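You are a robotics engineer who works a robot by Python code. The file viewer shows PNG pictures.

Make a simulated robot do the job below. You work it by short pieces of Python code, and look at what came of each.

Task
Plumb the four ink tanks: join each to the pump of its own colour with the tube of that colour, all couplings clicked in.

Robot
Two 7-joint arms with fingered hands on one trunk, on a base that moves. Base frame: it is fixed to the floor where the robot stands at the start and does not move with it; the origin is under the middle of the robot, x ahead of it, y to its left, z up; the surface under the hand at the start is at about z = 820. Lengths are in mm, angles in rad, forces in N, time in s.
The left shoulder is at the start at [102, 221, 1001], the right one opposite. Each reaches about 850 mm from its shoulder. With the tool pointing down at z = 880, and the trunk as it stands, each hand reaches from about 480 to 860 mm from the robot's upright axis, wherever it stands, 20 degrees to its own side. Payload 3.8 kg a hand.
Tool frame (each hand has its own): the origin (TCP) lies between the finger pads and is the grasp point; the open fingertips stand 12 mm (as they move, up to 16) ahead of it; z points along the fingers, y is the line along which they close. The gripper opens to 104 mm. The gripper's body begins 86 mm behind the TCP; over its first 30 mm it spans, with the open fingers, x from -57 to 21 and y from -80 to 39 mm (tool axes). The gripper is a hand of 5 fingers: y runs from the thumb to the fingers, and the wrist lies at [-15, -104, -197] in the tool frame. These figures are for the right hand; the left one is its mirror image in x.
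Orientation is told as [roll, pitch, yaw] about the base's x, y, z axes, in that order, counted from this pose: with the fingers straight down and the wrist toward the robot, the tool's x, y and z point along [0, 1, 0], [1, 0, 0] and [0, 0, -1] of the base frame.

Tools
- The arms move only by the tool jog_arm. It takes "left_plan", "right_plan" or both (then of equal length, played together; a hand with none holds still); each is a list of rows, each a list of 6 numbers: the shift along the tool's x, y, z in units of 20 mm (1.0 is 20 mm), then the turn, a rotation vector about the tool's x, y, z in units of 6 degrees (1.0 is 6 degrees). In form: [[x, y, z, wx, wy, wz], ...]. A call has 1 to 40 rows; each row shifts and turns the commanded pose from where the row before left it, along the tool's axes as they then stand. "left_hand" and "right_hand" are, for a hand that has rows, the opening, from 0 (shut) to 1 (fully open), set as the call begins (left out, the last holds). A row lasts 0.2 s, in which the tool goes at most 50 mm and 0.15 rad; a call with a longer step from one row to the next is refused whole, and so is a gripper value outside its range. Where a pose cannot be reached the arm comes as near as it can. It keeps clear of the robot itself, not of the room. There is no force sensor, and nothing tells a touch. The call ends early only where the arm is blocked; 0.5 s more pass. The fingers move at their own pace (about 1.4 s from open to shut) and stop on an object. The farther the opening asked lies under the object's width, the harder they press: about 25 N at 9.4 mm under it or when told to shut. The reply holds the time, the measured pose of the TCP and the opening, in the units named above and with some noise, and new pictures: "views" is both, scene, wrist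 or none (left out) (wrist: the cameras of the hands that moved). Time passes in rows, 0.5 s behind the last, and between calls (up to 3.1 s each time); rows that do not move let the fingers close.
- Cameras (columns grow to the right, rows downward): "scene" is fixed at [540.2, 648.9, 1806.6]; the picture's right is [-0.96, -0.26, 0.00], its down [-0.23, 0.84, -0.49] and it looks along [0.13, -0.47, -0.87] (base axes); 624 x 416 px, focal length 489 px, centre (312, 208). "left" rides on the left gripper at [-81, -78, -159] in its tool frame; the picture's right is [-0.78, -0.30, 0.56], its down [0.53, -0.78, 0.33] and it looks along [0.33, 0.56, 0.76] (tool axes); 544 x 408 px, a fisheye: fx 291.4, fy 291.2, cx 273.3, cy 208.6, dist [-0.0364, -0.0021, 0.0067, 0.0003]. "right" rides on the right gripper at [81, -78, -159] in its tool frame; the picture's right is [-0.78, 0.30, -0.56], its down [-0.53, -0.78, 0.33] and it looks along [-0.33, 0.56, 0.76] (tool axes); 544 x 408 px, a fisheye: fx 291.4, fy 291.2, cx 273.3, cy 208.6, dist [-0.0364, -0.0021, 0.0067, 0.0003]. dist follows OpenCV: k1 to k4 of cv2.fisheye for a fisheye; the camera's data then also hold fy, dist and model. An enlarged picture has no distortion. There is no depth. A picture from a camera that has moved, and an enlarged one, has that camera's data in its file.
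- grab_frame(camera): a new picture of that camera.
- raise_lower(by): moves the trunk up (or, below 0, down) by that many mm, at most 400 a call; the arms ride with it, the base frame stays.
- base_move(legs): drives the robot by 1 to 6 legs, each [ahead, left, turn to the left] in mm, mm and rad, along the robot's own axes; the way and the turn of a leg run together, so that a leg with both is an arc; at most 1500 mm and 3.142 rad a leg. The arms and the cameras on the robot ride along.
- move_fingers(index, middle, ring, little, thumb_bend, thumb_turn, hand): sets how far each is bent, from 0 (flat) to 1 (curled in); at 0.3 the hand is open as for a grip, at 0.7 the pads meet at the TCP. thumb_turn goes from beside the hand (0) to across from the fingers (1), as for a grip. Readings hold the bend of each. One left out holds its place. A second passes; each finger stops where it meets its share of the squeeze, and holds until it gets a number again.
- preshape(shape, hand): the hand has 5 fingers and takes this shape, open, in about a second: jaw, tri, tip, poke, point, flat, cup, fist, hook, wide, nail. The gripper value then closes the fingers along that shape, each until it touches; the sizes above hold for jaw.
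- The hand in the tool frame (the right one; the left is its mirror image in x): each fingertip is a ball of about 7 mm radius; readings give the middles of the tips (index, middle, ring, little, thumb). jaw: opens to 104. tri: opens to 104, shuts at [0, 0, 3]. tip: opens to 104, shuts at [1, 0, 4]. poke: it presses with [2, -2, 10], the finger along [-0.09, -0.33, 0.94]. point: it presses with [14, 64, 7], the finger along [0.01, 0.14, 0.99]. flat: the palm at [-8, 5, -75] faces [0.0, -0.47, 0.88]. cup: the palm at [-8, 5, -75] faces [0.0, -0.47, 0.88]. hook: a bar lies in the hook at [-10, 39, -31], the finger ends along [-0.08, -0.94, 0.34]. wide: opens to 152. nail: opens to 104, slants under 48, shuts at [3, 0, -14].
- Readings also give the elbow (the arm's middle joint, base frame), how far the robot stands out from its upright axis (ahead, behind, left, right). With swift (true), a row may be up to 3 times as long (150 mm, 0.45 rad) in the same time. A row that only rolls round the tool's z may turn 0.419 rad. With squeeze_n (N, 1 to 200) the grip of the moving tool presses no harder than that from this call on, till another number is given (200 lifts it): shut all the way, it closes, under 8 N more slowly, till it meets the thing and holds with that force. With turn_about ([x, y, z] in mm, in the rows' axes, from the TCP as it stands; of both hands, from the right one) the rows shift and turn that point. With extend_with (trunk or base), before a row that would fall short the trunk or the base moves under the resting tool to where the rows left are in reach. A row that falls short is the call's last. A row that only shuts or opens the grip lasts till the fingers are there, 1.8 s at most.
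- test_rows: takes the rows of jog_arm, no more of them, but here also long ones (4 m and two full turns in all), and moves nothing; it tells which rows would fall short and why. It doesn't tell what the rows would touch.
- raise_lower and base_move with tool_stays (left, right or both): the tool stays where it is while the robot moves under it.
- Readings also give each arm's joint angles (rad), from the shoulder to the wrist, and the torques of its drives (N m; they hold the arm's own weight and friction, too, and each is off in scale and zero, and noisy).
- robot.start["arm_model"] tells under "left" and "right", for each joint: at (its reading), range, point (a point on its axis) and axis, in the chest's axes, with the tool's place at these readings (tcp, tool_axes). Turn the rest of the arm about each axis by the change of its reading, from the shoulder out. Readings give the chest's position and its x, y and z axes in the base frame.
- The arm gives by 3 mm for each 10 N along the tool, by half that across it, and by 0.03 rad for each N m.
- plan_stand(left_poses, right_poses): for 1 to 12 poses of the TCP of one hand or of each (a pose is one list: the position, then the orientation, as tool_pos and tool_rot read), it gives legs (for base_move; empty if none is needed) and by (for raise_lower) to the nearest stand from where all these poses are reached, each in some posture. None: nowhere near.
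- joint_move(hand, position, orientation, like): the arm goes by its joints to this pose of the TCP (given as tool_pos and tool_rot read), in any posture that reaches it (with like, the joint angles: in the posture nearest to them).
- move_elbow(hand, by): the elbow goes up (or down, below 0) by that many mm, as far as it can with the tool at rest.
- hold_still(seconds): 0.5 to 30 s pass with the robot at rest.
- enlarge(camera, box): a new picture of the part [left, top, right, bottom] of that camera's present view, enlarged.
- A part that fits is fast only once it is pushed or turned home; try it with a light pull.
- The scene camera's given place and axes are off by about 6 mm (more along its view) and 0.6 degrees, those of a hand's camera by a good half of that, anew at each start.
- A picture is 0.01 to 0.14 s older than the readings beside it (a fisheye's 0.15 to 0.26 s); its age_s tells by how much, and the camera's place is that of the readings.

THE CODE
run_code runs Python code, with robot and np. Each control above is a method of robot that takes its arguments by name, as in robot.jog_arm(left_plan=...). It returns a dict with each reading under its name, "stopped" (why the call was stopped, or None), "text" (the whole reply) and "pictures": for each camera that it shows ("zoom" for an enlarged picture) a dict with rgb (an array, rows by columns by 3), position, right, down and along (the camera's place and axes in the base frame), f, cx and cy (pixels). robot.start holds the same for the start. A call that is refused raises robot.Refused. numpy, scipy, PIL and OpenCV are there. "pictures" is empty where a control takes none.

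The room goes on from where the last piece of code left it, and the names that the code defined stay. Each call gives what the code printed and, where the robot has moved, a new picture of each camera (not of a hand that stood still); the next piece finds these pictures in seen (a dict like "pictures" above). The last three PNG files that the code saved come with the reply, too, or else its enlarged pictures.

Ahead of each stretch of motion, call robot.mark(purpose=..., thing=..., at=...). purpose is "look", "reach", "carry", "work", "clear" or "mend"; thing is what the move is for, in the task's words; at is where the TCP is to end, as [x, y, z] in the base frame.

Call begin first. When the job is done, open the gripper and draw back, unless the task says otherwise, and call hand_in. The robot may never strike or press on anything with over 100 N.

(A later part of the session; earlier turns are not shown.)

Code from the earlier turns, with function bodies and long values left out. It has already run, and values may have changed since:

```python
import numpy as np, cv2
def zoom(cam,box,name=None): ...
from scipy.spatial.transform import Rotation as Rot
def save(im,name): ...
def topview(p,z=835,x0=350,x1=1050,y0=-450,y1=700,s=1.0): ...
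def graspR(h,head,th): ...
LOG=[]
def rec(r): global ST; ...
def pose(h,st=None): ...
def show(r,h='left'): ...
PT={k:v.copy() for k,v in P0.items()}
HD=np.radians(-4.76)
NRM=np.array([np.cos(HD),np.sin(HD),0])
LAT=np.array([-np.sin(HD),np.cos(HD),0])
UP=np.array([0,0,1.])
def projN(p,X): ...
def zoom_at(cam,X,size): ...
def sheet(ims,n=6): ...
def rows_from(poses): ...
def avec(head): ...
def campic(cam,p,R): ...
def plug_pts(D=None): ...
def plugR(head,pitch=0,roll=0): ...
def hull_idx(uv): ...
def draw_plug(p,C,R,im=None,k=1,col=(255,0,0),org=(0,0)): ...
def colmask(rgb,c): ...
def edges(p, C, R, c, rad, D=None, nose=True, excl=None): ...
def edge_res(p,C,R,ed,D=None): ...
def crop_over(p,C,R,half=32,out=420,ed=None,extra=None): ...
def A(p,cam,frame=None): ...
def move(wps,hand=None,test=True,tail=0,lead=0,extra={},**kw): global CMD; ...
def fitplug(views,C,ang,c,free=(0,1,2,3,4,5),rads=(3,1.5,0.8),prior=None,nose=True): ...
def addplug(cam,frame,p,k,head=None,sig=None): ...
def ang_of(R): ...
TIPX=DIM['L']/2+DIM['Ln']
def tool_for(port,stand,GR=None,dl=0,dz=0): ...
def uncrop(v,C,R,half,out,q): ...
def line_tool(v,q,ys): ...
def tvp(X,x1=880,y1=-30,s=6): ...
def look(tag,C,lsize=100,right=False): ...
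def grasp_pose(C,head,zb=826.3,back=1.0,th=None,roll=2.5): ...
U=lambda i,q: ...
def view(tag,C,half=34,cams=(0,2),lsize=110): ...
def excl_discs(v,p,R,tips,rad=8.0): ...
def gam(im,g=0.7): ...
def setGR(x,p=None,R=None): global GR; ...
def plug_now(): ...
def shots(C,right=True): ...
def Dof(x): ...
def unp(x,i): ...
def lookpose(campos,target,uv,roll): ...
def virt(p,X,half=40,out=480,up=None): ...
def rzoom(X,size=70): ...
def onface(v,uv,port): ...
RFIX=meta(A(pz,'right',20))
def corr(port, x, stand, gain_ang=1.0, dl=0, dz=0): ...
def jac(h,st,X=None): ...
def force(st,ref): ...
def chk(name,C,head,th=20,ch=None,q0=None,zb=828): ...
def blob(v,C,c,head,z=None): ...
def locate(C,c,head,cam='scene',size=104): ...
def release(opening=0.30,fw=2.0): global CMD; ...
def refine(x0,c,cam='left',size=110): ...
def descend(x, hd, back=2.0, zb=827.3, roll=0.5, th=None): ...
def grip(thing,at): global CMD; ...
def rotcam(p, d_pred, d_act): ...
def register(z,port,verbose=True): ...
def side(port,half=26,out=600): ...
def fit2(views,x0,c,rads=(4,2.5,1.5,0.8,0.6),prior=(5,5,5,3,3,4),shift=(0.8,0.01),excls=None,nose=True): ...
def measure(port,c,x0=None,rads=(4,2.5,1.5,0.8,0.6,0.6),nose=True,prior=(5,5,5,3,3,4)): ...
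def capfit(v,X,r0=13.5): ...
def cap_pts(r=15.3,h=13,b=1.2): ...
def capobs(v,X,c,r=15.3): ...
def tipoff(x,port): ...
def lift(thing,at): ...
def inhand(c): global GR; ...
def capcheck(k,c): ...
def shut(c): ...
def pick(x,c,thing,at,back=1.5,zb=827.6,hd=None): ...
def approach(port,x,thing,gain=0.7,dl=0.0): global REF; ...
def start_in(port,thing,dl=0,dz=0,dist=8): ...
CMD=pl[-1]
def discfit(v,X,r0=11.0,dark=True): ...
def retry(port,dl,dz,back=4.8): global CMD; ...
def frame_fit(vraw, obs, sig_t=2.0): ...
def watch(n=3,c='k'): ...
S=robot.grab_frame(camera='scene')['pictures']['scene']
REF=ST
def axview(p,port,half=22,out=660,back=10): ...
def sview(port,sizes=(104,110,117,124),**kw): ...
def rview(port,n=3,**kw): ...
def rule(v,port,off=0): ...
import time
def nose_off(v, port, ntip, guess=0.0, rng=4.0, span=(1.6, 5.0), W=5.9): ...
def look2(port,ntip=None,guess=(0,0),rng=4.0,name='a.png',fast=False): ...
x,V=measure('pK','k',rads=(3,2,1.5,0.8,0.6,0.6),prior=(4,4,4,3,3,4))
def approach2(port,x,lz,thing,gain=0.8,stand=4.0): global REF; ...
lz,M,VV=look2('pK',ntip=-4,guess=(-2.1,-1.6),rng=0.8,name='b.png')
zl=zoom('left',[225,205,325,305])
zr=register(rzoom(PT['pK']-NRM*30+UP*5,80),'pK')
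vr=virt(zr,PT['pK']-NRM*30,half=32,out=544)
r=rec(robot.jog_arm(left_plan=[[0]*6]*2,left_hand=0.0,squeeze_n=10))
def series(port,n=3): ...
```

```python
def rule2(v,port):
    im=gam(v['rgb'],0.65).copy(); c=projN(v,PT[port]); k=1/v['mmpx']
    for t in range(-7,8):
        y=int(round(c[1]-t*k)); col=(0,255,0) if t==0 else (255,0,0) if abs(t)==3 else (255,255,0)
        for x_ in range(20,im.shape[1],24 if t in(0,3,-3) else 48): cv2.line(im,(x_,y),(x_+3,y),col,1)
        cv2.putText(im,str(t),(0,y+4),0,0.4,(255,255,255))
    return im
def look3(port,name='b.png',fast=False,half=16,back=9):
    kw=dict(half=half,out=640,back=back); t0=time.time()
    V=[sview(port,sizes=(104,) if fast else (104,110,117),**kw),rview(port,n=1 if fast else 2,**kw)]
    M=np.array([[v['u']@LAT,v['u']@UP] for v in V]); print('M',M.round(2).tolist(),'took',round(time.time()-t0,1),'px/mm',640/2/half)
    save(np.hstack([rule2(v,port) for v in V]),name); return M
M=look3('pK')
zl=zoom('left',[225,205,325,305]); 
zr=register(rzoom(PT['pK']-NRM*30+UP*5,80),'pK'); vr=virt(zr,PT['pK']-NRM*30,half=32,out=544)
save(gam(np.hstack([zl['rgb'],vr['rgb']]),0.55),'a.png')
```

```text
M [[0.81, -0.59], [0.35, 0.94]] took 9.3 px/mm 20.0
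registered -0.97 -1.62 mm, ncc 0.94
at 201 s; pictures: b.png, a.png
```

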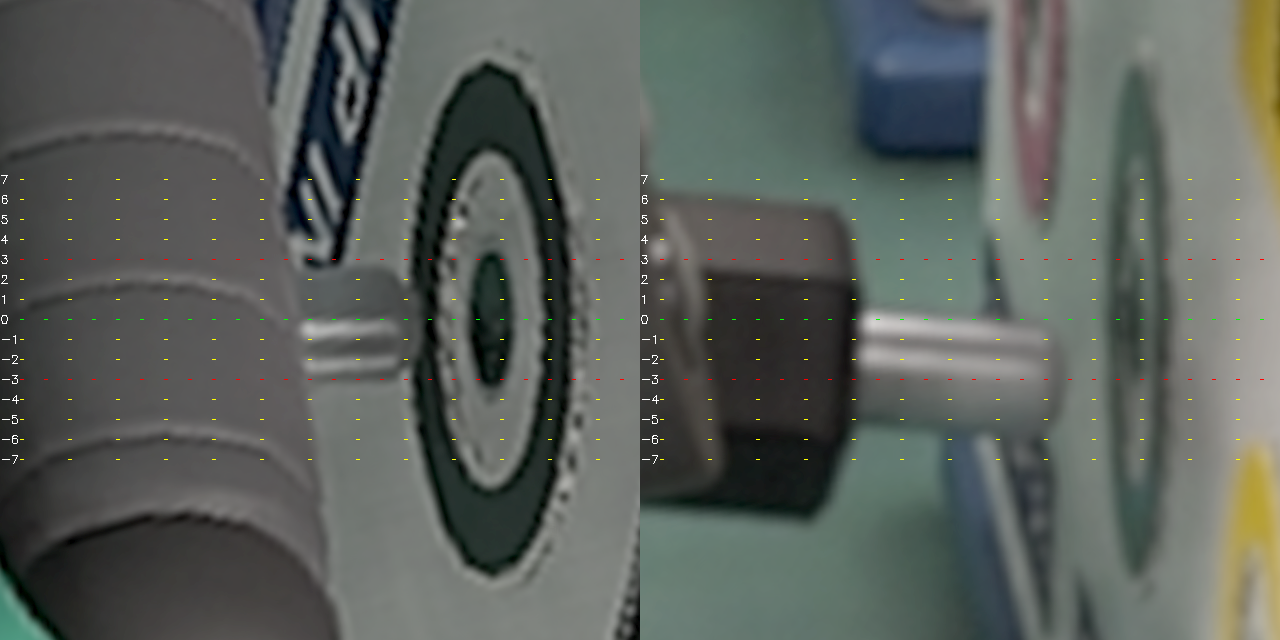

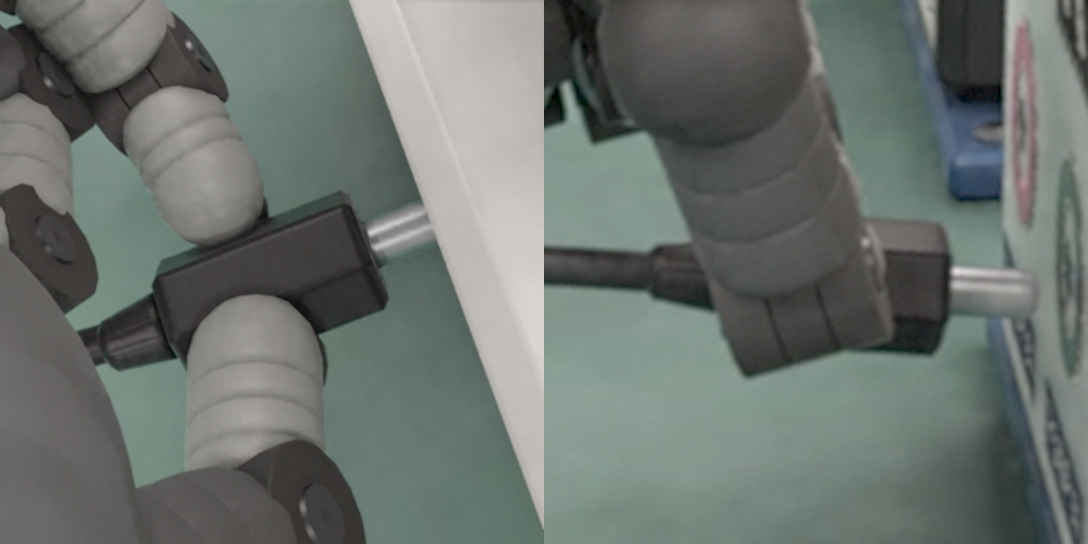

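```python
def go_in(port,thing,es,M,pitch=0.0,yaw=0.0,ntip=-4.0,dist=8.3):
    global CMD
    lz=np.linalg.solve(M,es); print('off (l,z)',lz)
    tip=PT[port]+NRM*ntip+LAT*lz[0]+UP*lz[1]
    Rc=Rot.from_rotvec(LAT*np.radians(pitch)-UP*np.radians(yaw)).as_matrix()   # takes out the nose's pitch (up +) and yaw (left +)
    p,R=pose('left'); pn=PT[port]+NRM*ntip+Rc@(p-tip); P=CMD[0]+pn-p; Rn=Rc@CMD[1]
    robot.mark(purpose='work',thing=thing,at=[float(v) for v in P+NRM*17])
    pl=[CMD,(P+NRM*0.6,Rn),(P+NRM*1.8,Rn),(P+NRM*4.0,Rn),(P+NRM*(dist-2),Rn),(P+NRM*dist,Rn),(P+NRM*dist,Rn)]
    r=rec(robot.jog_arm(left_plan=rows_from(pl))); CMD=pl[-1]; show(r); print('F',force(ST,REF))
REF=ST
go_in('pK','black tube coupling',[-0.28,-3.0],M,pitch=-2.0)
M=look3('pK',fast=True)
```

```text
off (l,z) [-2.1  -2.41]
t 202.4 stopped None pos [849.6, -54.8, 859.9] rot [-0.283, 0.005, 1.528] gap 6.2
 q [2.234, 0.391, -1.944, 1.302, 1.333, -1.782, 2.529] elbow [558.0, 86.5, 1083.4] tau [16.69, -0.45, 6.88, -3.25, -1.04, -0.03, 0.09]
 tips [[-5.2, 8.9, -13.5], [7.7, -2.4, -58.6], [25.2, -4.2, -66.0], [37.4, -6.7, -70.5], [-2.4, -14.0, -14.2]] bend [0.75, 1.0, 1.0, 1.0, 0.5, 1.0]
F [ 2.69 -0.11  0.06]
M [[0.81, -0.59], [0.35, 0.94]] took 9.3 px/mm 20.0
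at 203 s; pictures: scene, left, b.png
```

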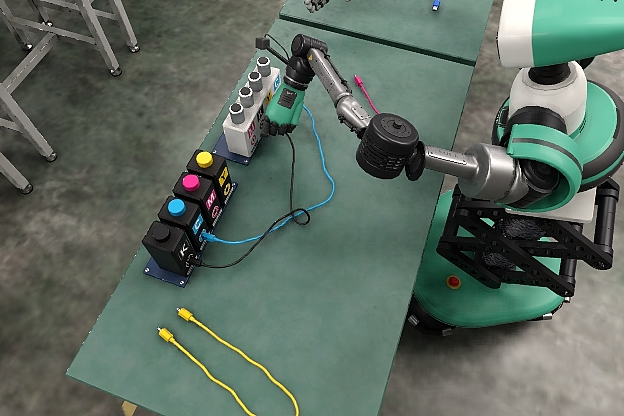

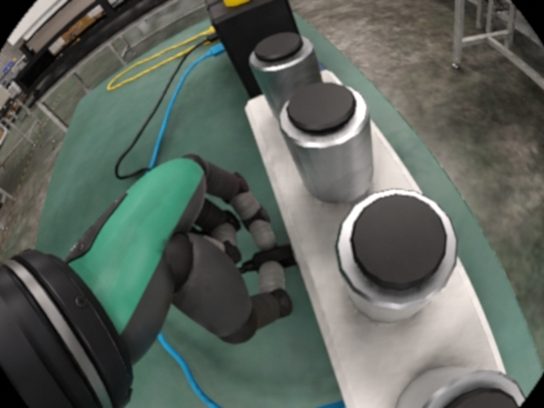

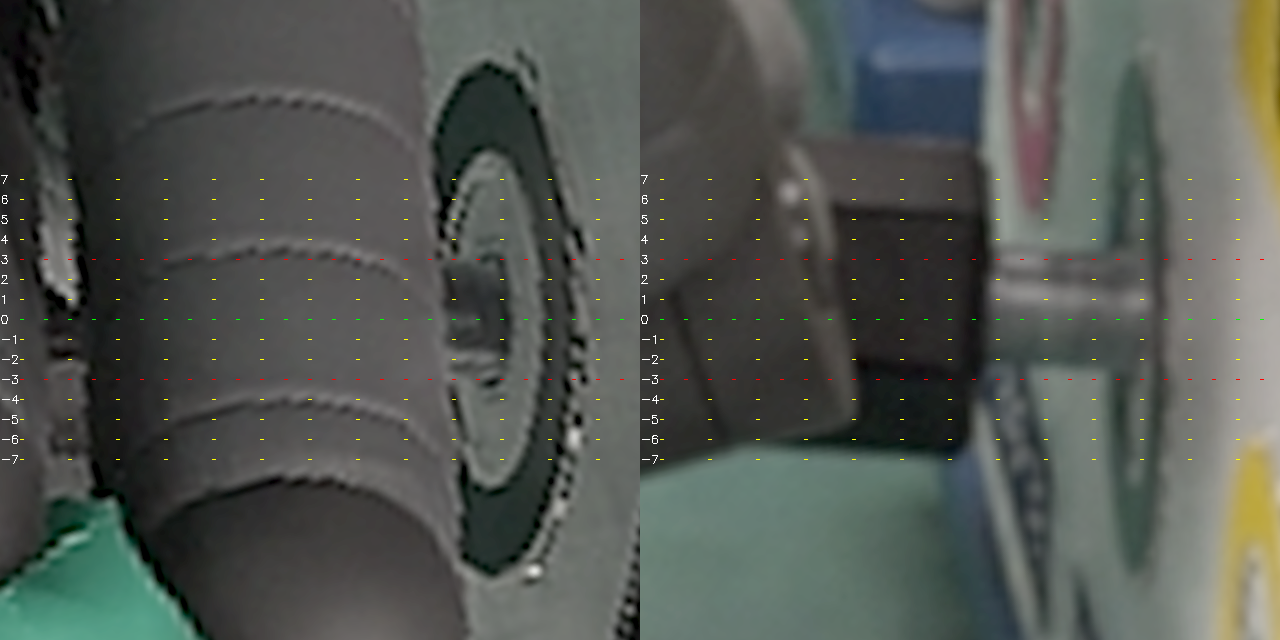

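```python
r=move([(CMD[0]+NRM*13,CMD[1])],vmax=3.5,tail=1,hand=0.0,extra=dict(squeeze_n=25)); print(force(ST,REF))
vr=side('pK')
```

```text
7 rows; meas-cmd [-3.27 -0.79  0.27] [-0.12  0.22  0.1 ]
t 204.2 stopped None pos [860.2, -58.8, 860.8] rot [-0.283, 0.003, 1.528] gap 5.4
 q [2.217, 0.36, -1.941, 1.23, 1.325, -1.77, 2.494] elbow [559.6, 78.1, 1077.3] tau [18.46, 0.88, 6.59, -4.3, -2.2, 0.96, 0.31]
 tips [[-3.6, 9.6, -13.0], [7.7, -2.4, -58.6], [25.2, -4.2, -66.0], [36.7, -6.3, -70.5], [-0.1, -13.8, -14.3]] bend [0.75, 1.0, 1.0, 1.0, 0.5, 1.0]
[9.77 0.89 0.26]
registered 0.36 -0.64 mm, ncc 0.87
pred tip-port (n,l,z) [13.97  0.42  1.75] ang [-4.73  1.2 ] F [9.77 0.89 0.26]
at 204 s; pictures: scene, left, a.png
```

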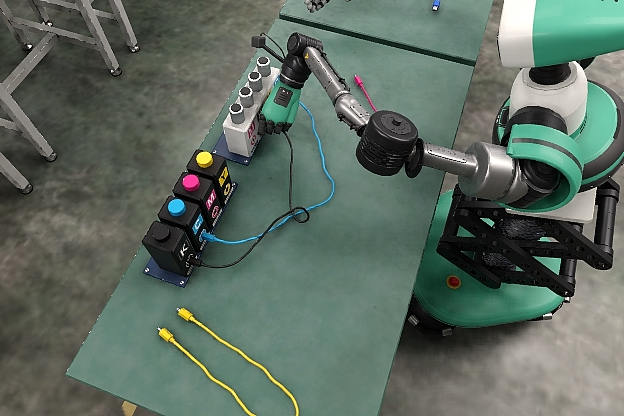

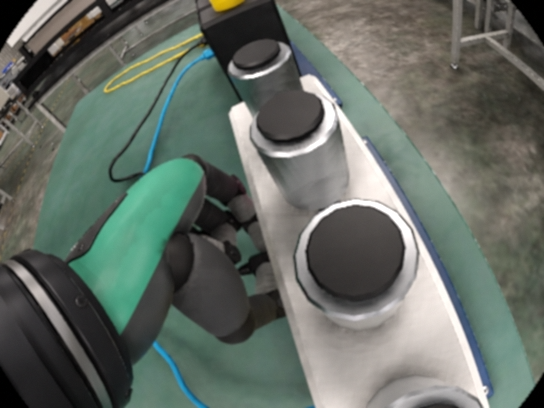

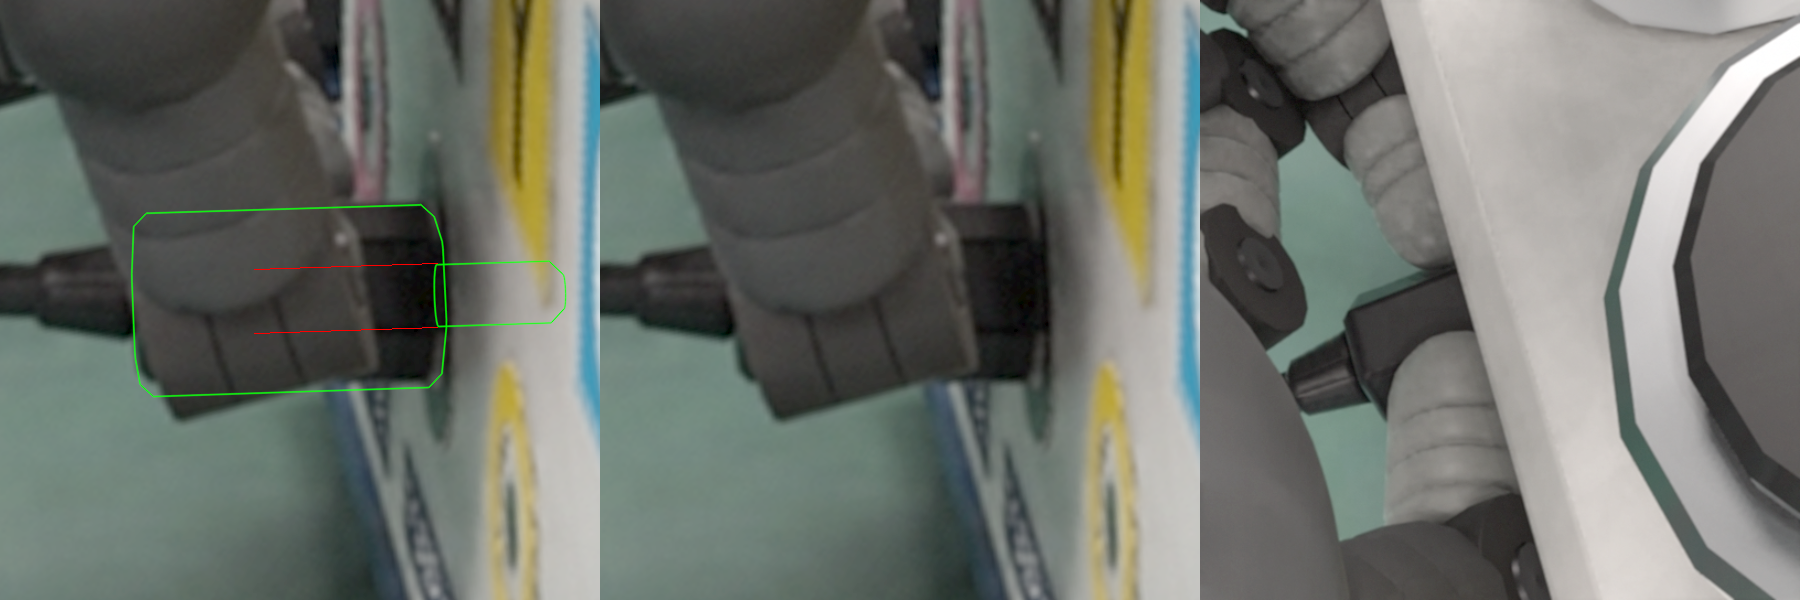

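```python
r=move([(CMD[0]+NRM*2.2,CMD[1])],vmax=2.5,tail=1,ease=False); print(force(ST,REF))
vr=side('pK')
```

```text
2 rows; meas-cmd [-5.16 -0.6   0.17] [-0.12  0.22  0.05]
t 204.7 stopped None pos [860.5, -58.8, 860.7] rot [-0.283, 0.003, 1.527] gap 5.4
 q [2.215, 0.356, -1.941, 1.223, 1.323, -1.768, 2.489] elbow [557.5, 75.7, 1079.2] tau [19.07, 0.82, 6.58, -5.68, -2.94, 1.53, 0.49]
 tips [[-2.7, 9.8, -12.5], [7.7, -2.4, -58.6], [25.2, -4.2, -66.0], [36.7, -6.3, -70.5], [-0.1, -13.8, -14.3]] bend [0.75, 1.0, 1.0, 1.0, 0.5, 1.0]
[14.27  1.58  0.48]
registered 0.4 -0.72 mm, ncc 0.86
pred tip-port (n,l,z) [14.27  0.42  1.65] ang [-4.78  1.2 ] F [14.27  1.58  0.48]
at 205 s; pictures: scene, a.png
```

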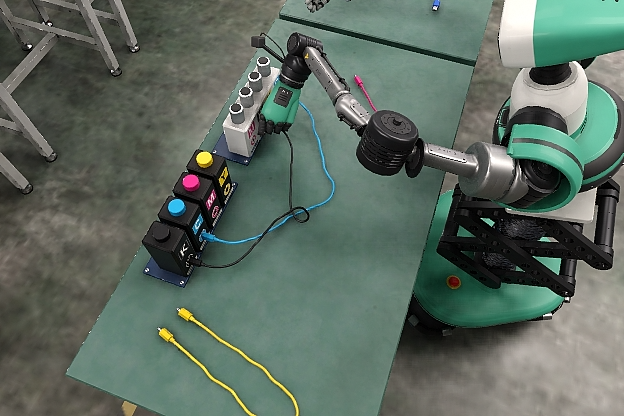

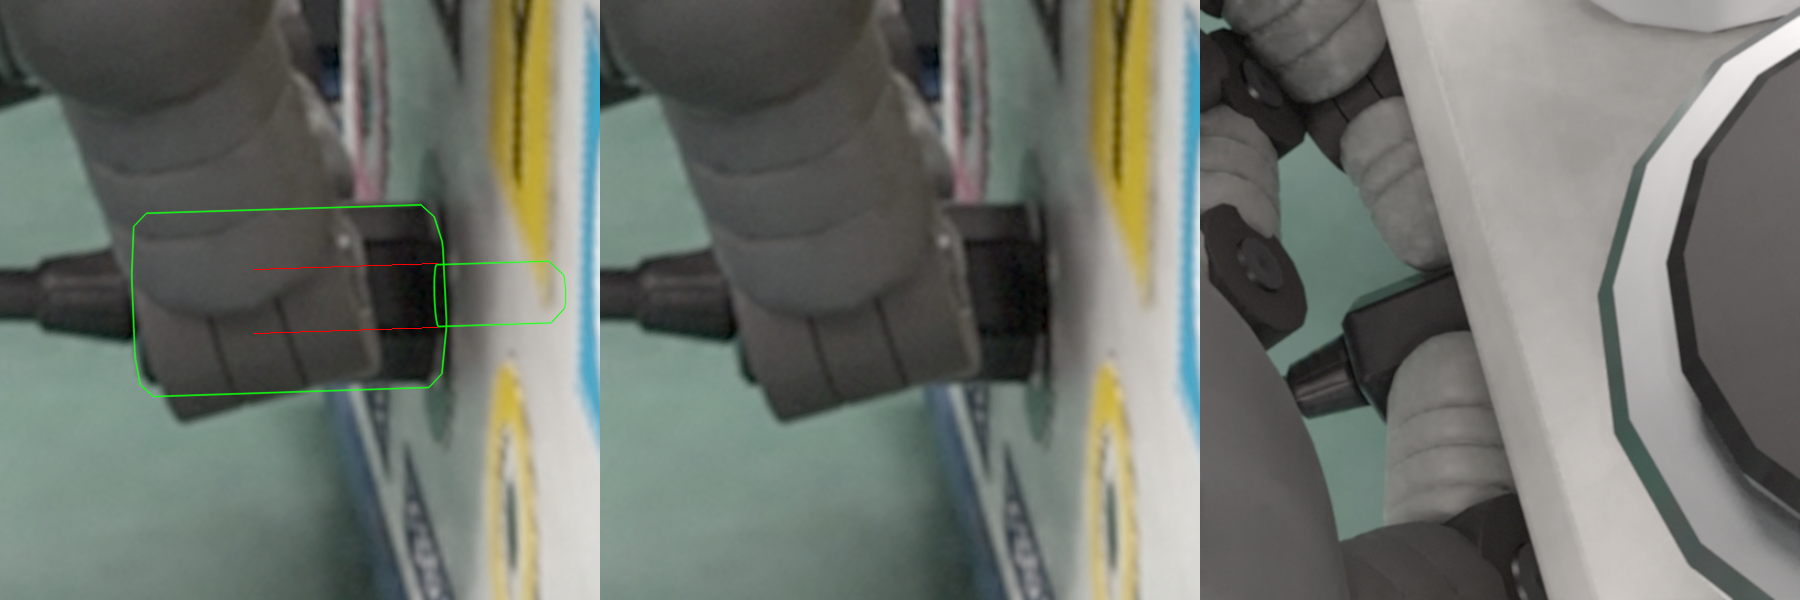

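```python
r=move([(CMD[0]-NRM*8.8,CMD[1])],vmax=4.5,ease=False,tail=1); print(force(ST,REF))
vr=side('pK')
```

```text
3 rows; meas-cmd [ 2.51  0.07 -0.53] [-0.3   0.06 -0.24]
t 205.4 stopped None pos [859.4, -57.4, 860.0] rot [-0.286, 0.006, 1.522] gap 4.4
 q [2.22, 0.374, -1.937, 1.257, 1.319, -1.773, 2.505] elbow [560.9, 81.0, 1080.0] tau [17.49, 1.38, 6.07, -2.23, -0.49, -1.09, 0.04]
 tips [[-4.4, 8.3, -12.4], [7.7, -2.4, -58.6], [25.2, -4.2, -66.0], [36.7, -6.3, -70.5], [-2.7, -13.9, -14.1]] bend [0.75, 1.0, 1.0, 1.0, 0.5, 1.0]
[-2.64  1.63  1.03]
registered -0.97 -1.83 mm, ncc 0.89
pred tip-port (n,l,z) [13.02  1.63  1.03] ang [-5.07  1.38] F [-2.64  1.63  1.03]
at 205 s; pictures: scene, a.png
```

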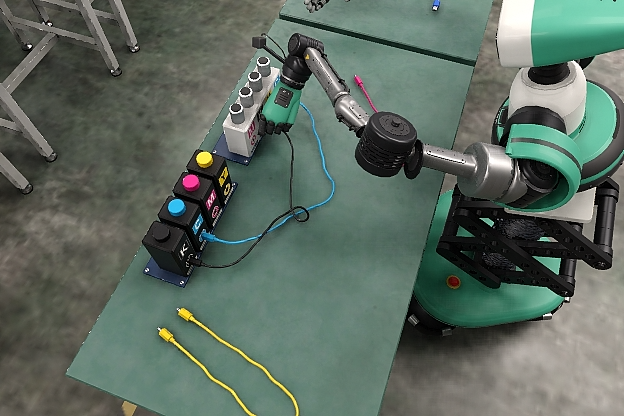

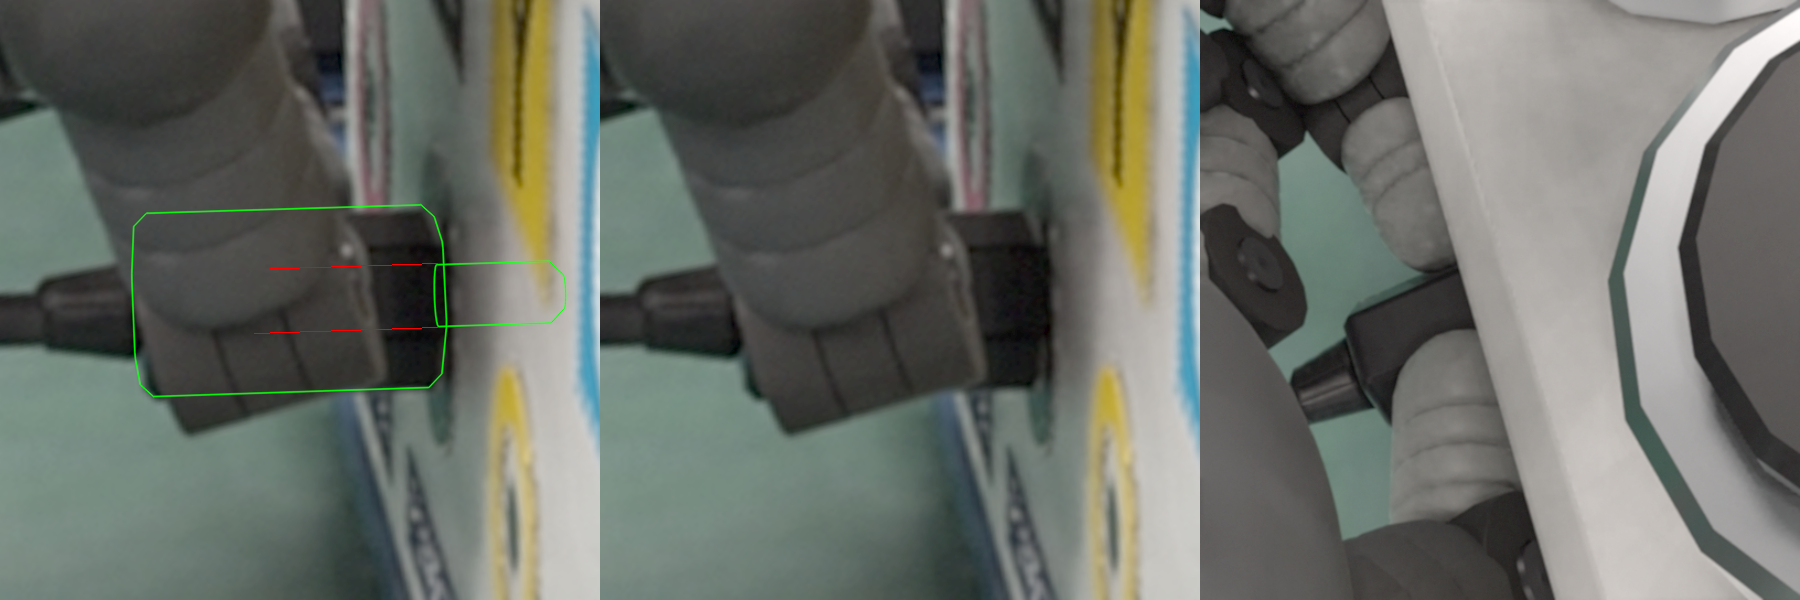

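```python
xm1,im1=locate(np.array([732,-266,826.6]),'m',-53); xm2,im2=locate(np.array([681,-305,826.6]),'m',-53)
save(gam(np.vstack([im1,im2]),0.7),'a.png')
S=A(robot.grab_frame(camera='scene')['pictures']['scene'],'scene'); save(topview(S,z=823,x0=400,x1=1000,y0=-500,y1=700,s=1.2),'b.png')
chk('m1',xm1[:3],xm1[3]); chk('m2',xm2[:3],xm2[3])
print(RFIX['position'],ST['right_tool_pos'],ST['right_elbow'] if 'right_elbow' in ST else [k for k in ST if 'elbow' in k])
```

```text
Traceback (most recent call last):
  File "code117", line 1, in <module>
    xm1,im1=locate(np.array([732,-266,826.6]),'m',-53); xm2,im2=locate(np.array([681,-305,826.6]),'m',-53)
            ~~~~~~^^^^^^^^^^^^^^^^^^^^^^^^^^^^^^^^^^^^
  File "code55", line 13, in locate
    v=A(zoom_at(cam,C,size),cam); C,head=blob(v,C,c,head)
                                         ~~~~^^^^^^^^^^^^
  File "code55", line 6, in blob
    n,lab,stt,cen=cv2.connectedComponentsWithStats(m); i=1+np.argmin(np.linalg.norm(cen[1:]-35*s,axis=1))
                                                           ~~~~~~~~~^^^^^^^^^^^^^^^^^^^^^^^^^^^^^^^^^^^^^
ValueError: attempt to get argmin of an empty sequence
at 205 s; pictures: 660_zoom.png
```

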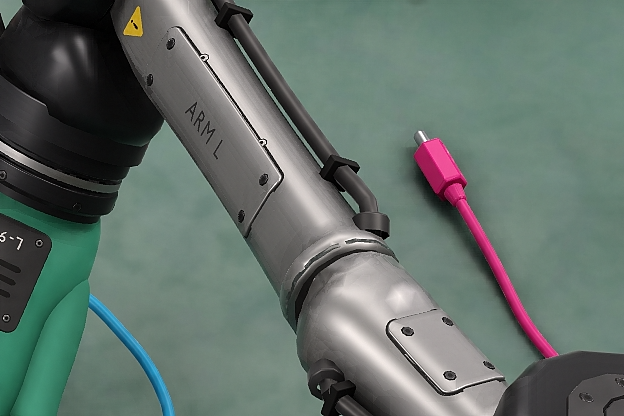

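```python
xm2,im2=locate(np.array([681,-305,826.6]),'m',-53)
print({k:np.round(v,1) for k,v in PT.items() if k[0] in 'my'})
q=chk('m1',np.array([732,-266,826.6]),-53); chk('m2',xm2[:3],xm2[3])
print(RFIX['position'],ST['right_tool_pos'],ST['right_tool_rot'],[ (k,ST[k]) for k in ST if 'elbow' in k])
pr,Rr_=pose('right'); print('right wrist',pr+Rr_@np.array([-15,-104,-197]),'tips',[ (pr+Rr_@np.array(t)).round() for t in ST['right_fingertips']])
for nm,C,h in (('m1',[732,-266,826.6],-53),('m2',xm2[:3],xm2[3])):
    G=grasp_pose(C,h,zb=827.3,back=2,roll=0.5); print(nm,G[0],'wrist',G[0]+G[1]@np.array([15,-104,-197]),'cam',G[0]+G[1]@np.array([-81,-78,-159]))
```

```text
plug [ 681.26 -303.82  826.64  -52.87    0.      0.  ]
{'y1': array([899. , 474.5, 826.6]), 'y2': array([874.8, 415.1, 826.6]), 'm1': array([ 731.9, -266.1,  826.6]), 'm2': array([ 681.1, -304.6,  826.6]), 'y2t': array([897. , 405.9, 826.6]), 'y1t': array([921.2, 465. , 826.6])}
m1 [ 2.09  0.3  -1.77  1.79  1.01 -1.57  2.39] err 0.0 margin 0.43 elbow [ 570.   59. 1049.]
m2 [ 2.15  0.16 -1.8   1.83  1.1  -1.62  2.55] err 0.0 margin 0.39 elbow [ 568.   19. 1068.]
[ 767.19 -589.33 1070.28] [811.5, -456.6, 942.7] [1.354, 0.372, -0.071] [('left_elbow', [560.9, 81.0, 1080.0]), ('right_elbow', [380.0, -664.9, 974.9])]
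right wrist [ 711.03 -645.56 1006.33] tips [array([ 867., -457.,  926.]), array([ 863., -459.,  910.]), array([ 856., -465.,  895.]), array([ 849., -486.,  887.]), array([ 757., -451.,  963.])]
m1 [ 733.42 -265.36  813.27] wrist [ 600.08 -263.82  992.34] cam [ 682.98 -330.59  989.7 ]
m2 [ 682.68 -303.18  813.27] wrist [ 549.34 -301.93  992.34] cam [ 632.38 -368.52  989.7 ]
at 205 s; pictures: 662_zoom.png
```

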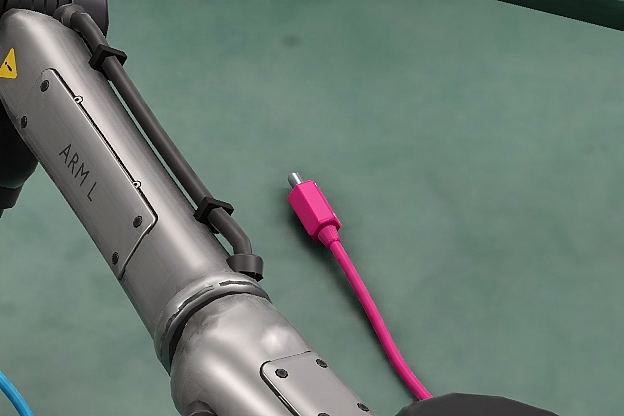

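```python
release()
Cg=PT['m1'].copy(); hd=-53
G=grasp_pose(Cg,hd,zb=827.3,back=2.5,roll=0.5)
robot.mark(purpose='reach',thing='magenta tube coupling',at=[float(v) for v in G[0]])
r=move([(np.array([805,-110,905.]),graspR('left',-20,20)),(np.array([748,-235,885.]),graspR('left',-46,20)),(G[0]+[0,0,32],G[1])],hand=0.30,tail=2)
x,im=refine(np.r_[Cg,hd,0,0],'m'); save(gam(im,0.7),'a.png')
```

```text
t 206.9 stopped None pos [844.3, -56.5, 888.2] rot [-0.286, 0.006, 1.528] gap 31.8
 q [2.279, 0.396, -1.932, 1.311, 1.358, -1.817, 2.512] elbow [553.7, 91.1, 1096.2] tau [16.14, -0.45, 6.57, -2.81, -0.57, -0.49, -0.05]
 tips [[-2.1, 22.8, -14.3], [8.3, -3.8, -48.0], [24.9, -6.1, -56.3], [36.1, -7.7, -63.8], [-2.1, -23.9, -14.3]] bend [0.7, 0.94, 0.96, 0.97, 0.5, 1.0]
12 rows; meas-cmd [ 0.04 -0.08  0.73] [0.03 0.15 0.13]
t 209.4 stopped None pos [733.1, -265.1, 846.0] rot [-0.347, -0.007, 0.648] gap 31.8
 q [2.271, 0.278, -1.861, 1.796, 1.169, -1.506, 2.407] elbow [559.1, 53.4, 1098.1] tau [13.75, 1.35, 7.7, -2.49, -0.68, -0.22, -0.06]
 tips [[-2.1, 22.8, -14.3], [8.3, -3.8, -48.0], [24.6, -6.9, -55.2], [37.0, -8.1, -61.9], [-2.1, -23.9, -14.3]] bend [0.7, 0.93, 0.95, 0.96, 0.5, 1.0]
refined [ 729.18 -264.81  826.64  -52.41    0.      0.  ] shift [-2.75  1.25  0.05  0.59]
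at 209 s; pictures: scene, left, a.png
```

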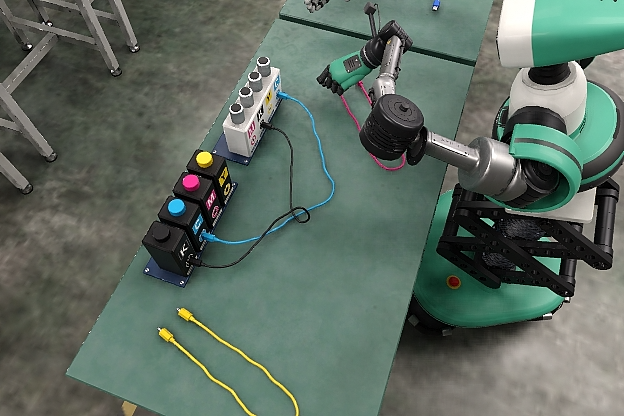

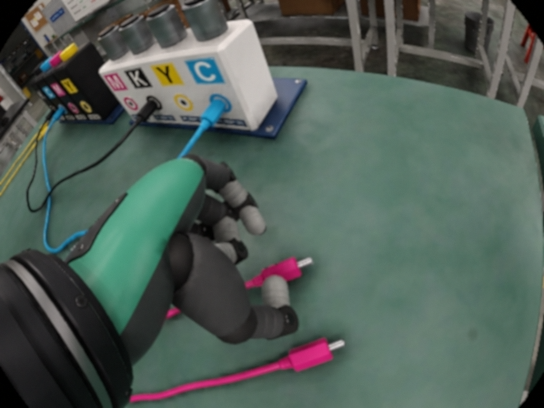

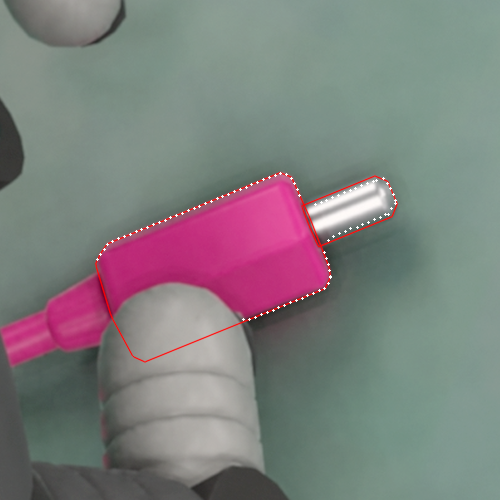

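```python
SQ=15
def lift(thing,at):
    robot.mark(purpose='carry',thing=thing,at=[float(v) for v in at])
    r=move([(CMD[0]+[0,0,16],CMD[1])],vmax=8,ease=False)
    r=move([(CMD[0]+[0,0,16],CMD[1])],vmax=6,hand=0.0,extra=dict(squeeze_n=SQ))
at=tool_for('tM',20)[0]
ok=pick(x,'m','magenta tube coupling',at,back=2.5)
print(ok)
if ok: xi=inhand('m')
```

```text
5 rows; meas-cmd [ 2.03 -0.68  1.43] [0.03 0.15 0.17]
t 210.7 stopped None pos [732.3, -264.4, 815.0] rot [-0.347, -0.007, 0.659] gap 31.8
 q [2.231, 0.264, -1.908, 1.805, 1.126, -1.48, 2.466] elbow [562.1, 50.6, 1084.0] tau [13.32, 0.8, 7.15, -1.87, -0.65, -0.22, -0.04]
 tips [[-2.1, 22.8, -14.3], [8.3, -3.8, -48.0], [24.6, -6.9, -55.2], [37.0, -8.1, -61.9], [-2.1, -23.9, -14.3]] bend [0.7, 0.93, 0.95, 0.96, 0.5, 1.0]
pinch-plug along,left,up -1.1 2.0 2.3
shut: tips [ -4.9  11.4 -14. ] [ -3.3 -13.8 -15.1] sep 25.2 z 814.9
3 rows; meas-cmd [ 0.33 -0.38 -0.57] [ 0.09  0.27 -0.06]
t 213.4 stopped None pos [730.6, -264.1, 829.0] rot [-0.345, -0.006, 0.655] gap 9.7
 q [2.25, 0.271, -1.881, 1.806, 1.148, -1.499, 2.443] elbow [557.5, 54.9, 1094.2] tau [14.06, 1.67, 7.42, -2.32, -0.82, -0.27, 0.01]
 tips [[-3.2, 10.7, -12.9], [8.8, -2.8, -58.0], [24.5, -5.8, -64.9], [35.8, -5.8, -69.5], [-3.3, -13.8, -15.1]] bend [0.74, 1.0, 1.0, 1.0, 0.5, 1.0]
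5 rows; meas-cmd [ 0.03 -1.28 -0.37] [-0.    0.2  -0.06]
t 214.7 stopped None pos [730.3, -265.0, 845.2] rot [-0.347, -0.006, 0.655] gap 7.7
 q [2.269, 0.279, -1.855, 1.806, 1.171, -1.52, 2.421] elbow [558.6, 56.2, 1097.1] tau [14.33, 1.76, 7.28, -2.09, -0.74, -0.39, 0.0]
 tips [[-4.3, 10.5, -13.7], [8.8, -2.8, -58.0], [25.8, -4.6, -64.7], [37.6, -6.1, -69.8], [-1.9, -14.0, -15.0]] bend [0.75, 1.0, 1.0, 1.0, 0.5, 1.0]
True
in hand: C [-2.81 -2.63 -9.23] tip [-26.36  -3.93  -4.  ] theta_eff 12.5 yaw -3.1
at 215 s; pictures: scene, left, a.png
```

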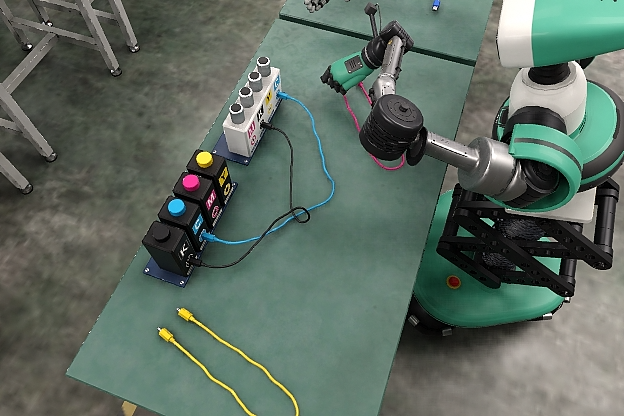

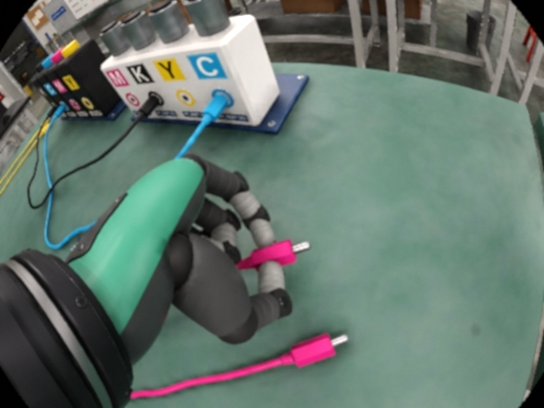

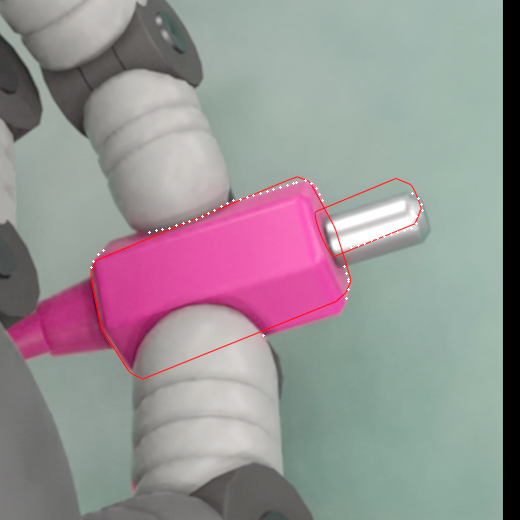

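```python
x0=plug_now(); x0[3]-=4; x0[:3]-=avec(x0[3]+90)*0.7
xx,ims=fit2([A(zoom_at('left',x0[:3],100),'left')],x0,'m',rads=(3,2,1.5,1,0.6),prior=(3,3,0.3,4,1,4)); setGR(xx); save(gam(np.hstack(ims),0.55),'c.png')
G=tool_for('tM',20); Gm=tool_for('tM',55)
robot.mark(purpose='carry',thing='magenta tube coupling',at=[float(v) for v in G[0]])
r=move([(np.array([730,-215,905.]),graspR('left',-42,18)),(np.array([745,-40,930.]),graspR('left',-20,15)),(np.array([785,150,905.]),Gm[1]),(Gm[0]+[0,0,6],Gm[1]),G],vmax=32,tail=2); REF=ST
x,V=measure('tM','m',rads=(3,2,1.5,0.8,0.6,0.6),prior=(4,4,4,3,3,4))
lz,M,VV=look2('tM',name='b.png')
```

```text
in hand: C [-2.88 -2.81 -9.24] tip [-26.17  -6.43  -4.02] theta_eff 12.6 yaw -8.6
22 rows; meas-cmd [-0.62  1.03 -2.19] [-0.28  0.21  0.03]
t 219.2 stopped None pos [846.2, 208.5, 855.6] rot [-0.218, -0.005, 1.639] gap 7.1
 q [2.302, 0.908, -2.044, 1.351, 1.185, -1.663, 2.183] elbow [493.2, 224.7, 1065.9] tau [14.88, -3.02, 6.84, -1.71, -0.82, -0.16, 0.02]
 tips [[-5.2, 10.9, -12.5], [8.8, -2.8, -58.0], [25.8, -4.6, -64.7], [37.6, -6.1, -69.8], [-5.2, -13.6, -15.4]] bend [0.74, 1.0, 1.0, 1.0, 0.5, 1.0]
registered -2.45 -2.41 mm, ncc 0.96
[850.86 205.66 866.39  -1.61  -3.87   0.5    0.    -0.     0.01  -0.  ]
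in hand: C [-6.69 -3.1  -9.58] tip [-29.75  -5.42  -2.82] theta_eff 16.4 yaw -5.5
tip-port (n,l,z) [-17.11   2.61  -2.65] dyaw 3.1 pitch -3.9
nose off in scene, side view [-0.88  3.98] -> (l,z) [0.78 3.91] ntip -17.1
at 219 s; pictures: scene, left, c.png, a.png, b.png
```

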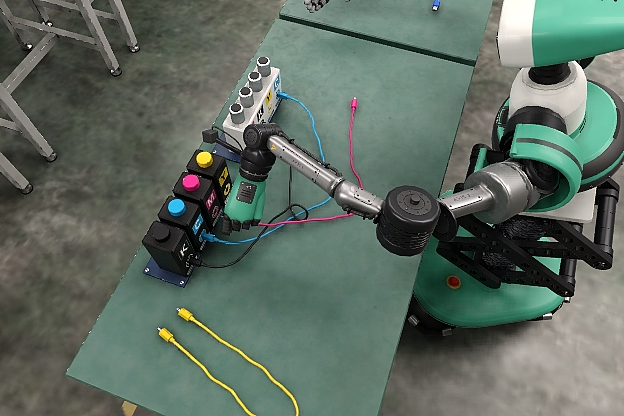

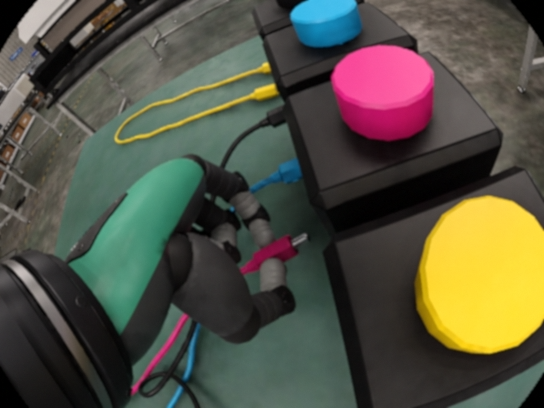

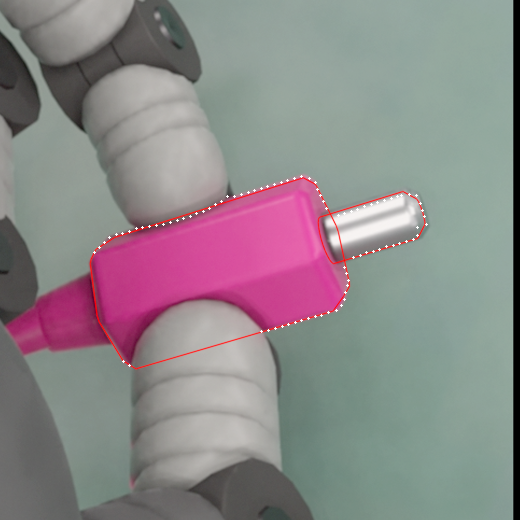

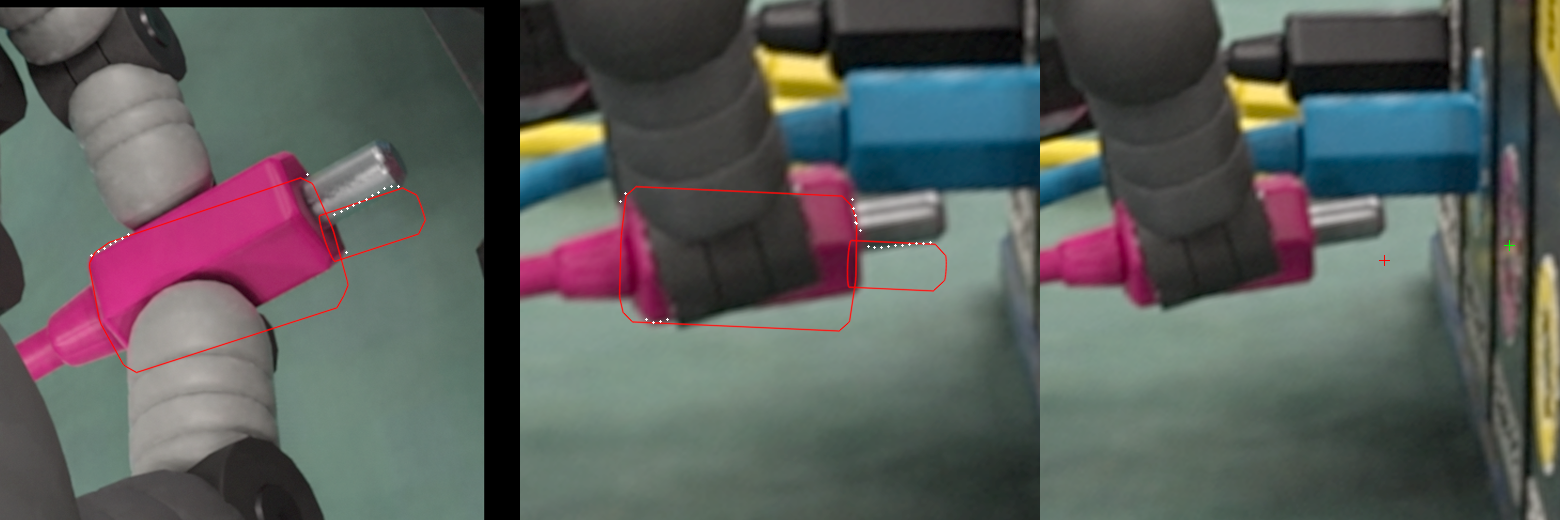

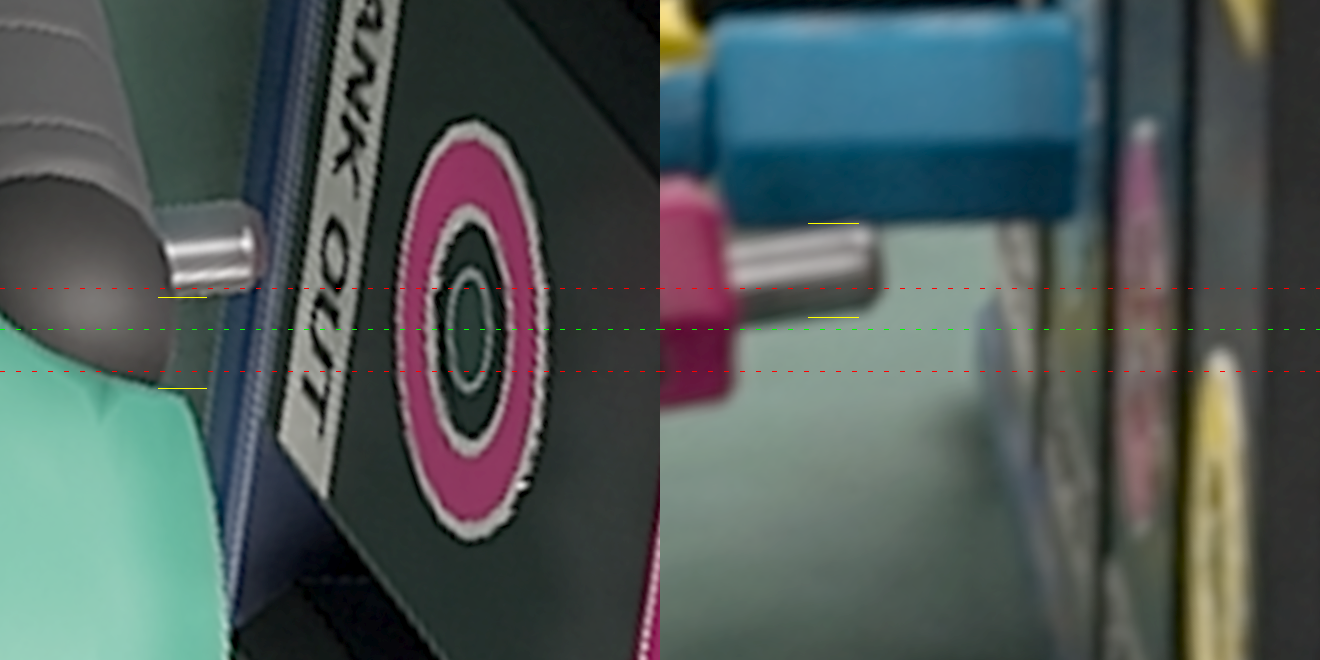

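```python
x0=x.copy(); x0[3]=np.degrees(HD)+10; x0[4]=4; x0[:3]+=LAT*1.5+UP*1.5
x,V=measure('tM','m',x0=x0,rads=(3,2,1.5,0.8,0.6,0.6),prior=(4,4,4,4,4,5))
lz,M,VV=look2('tM',guess=(5.5,4.2),rng=1.0,name='b.png'); print(M)
```

```text
registered -2.45 -2.41 mm, ncc 0.96
[851.13 206.95 868.19   4.05   5.13  -2.05   0.     0.     0.18  -0.  ]
in hand: C [ -7.42  -1.82 -11.26] tip [-31.37  -1.75  -8.16] theta_eff 7.4 yaw 0.2
tip-port (n,l,z) [-17.24   6.28   2.94] dyaw 8.8 pitch 5.1
nose off in scene, side view [5.25 4.16] -> (l,z) [6.89 2.54] ntip -17.2
[[ 0.91 -0.41]
 [ 0.25  0.97]]
at 219 s; pictures: a.png, b.png
```

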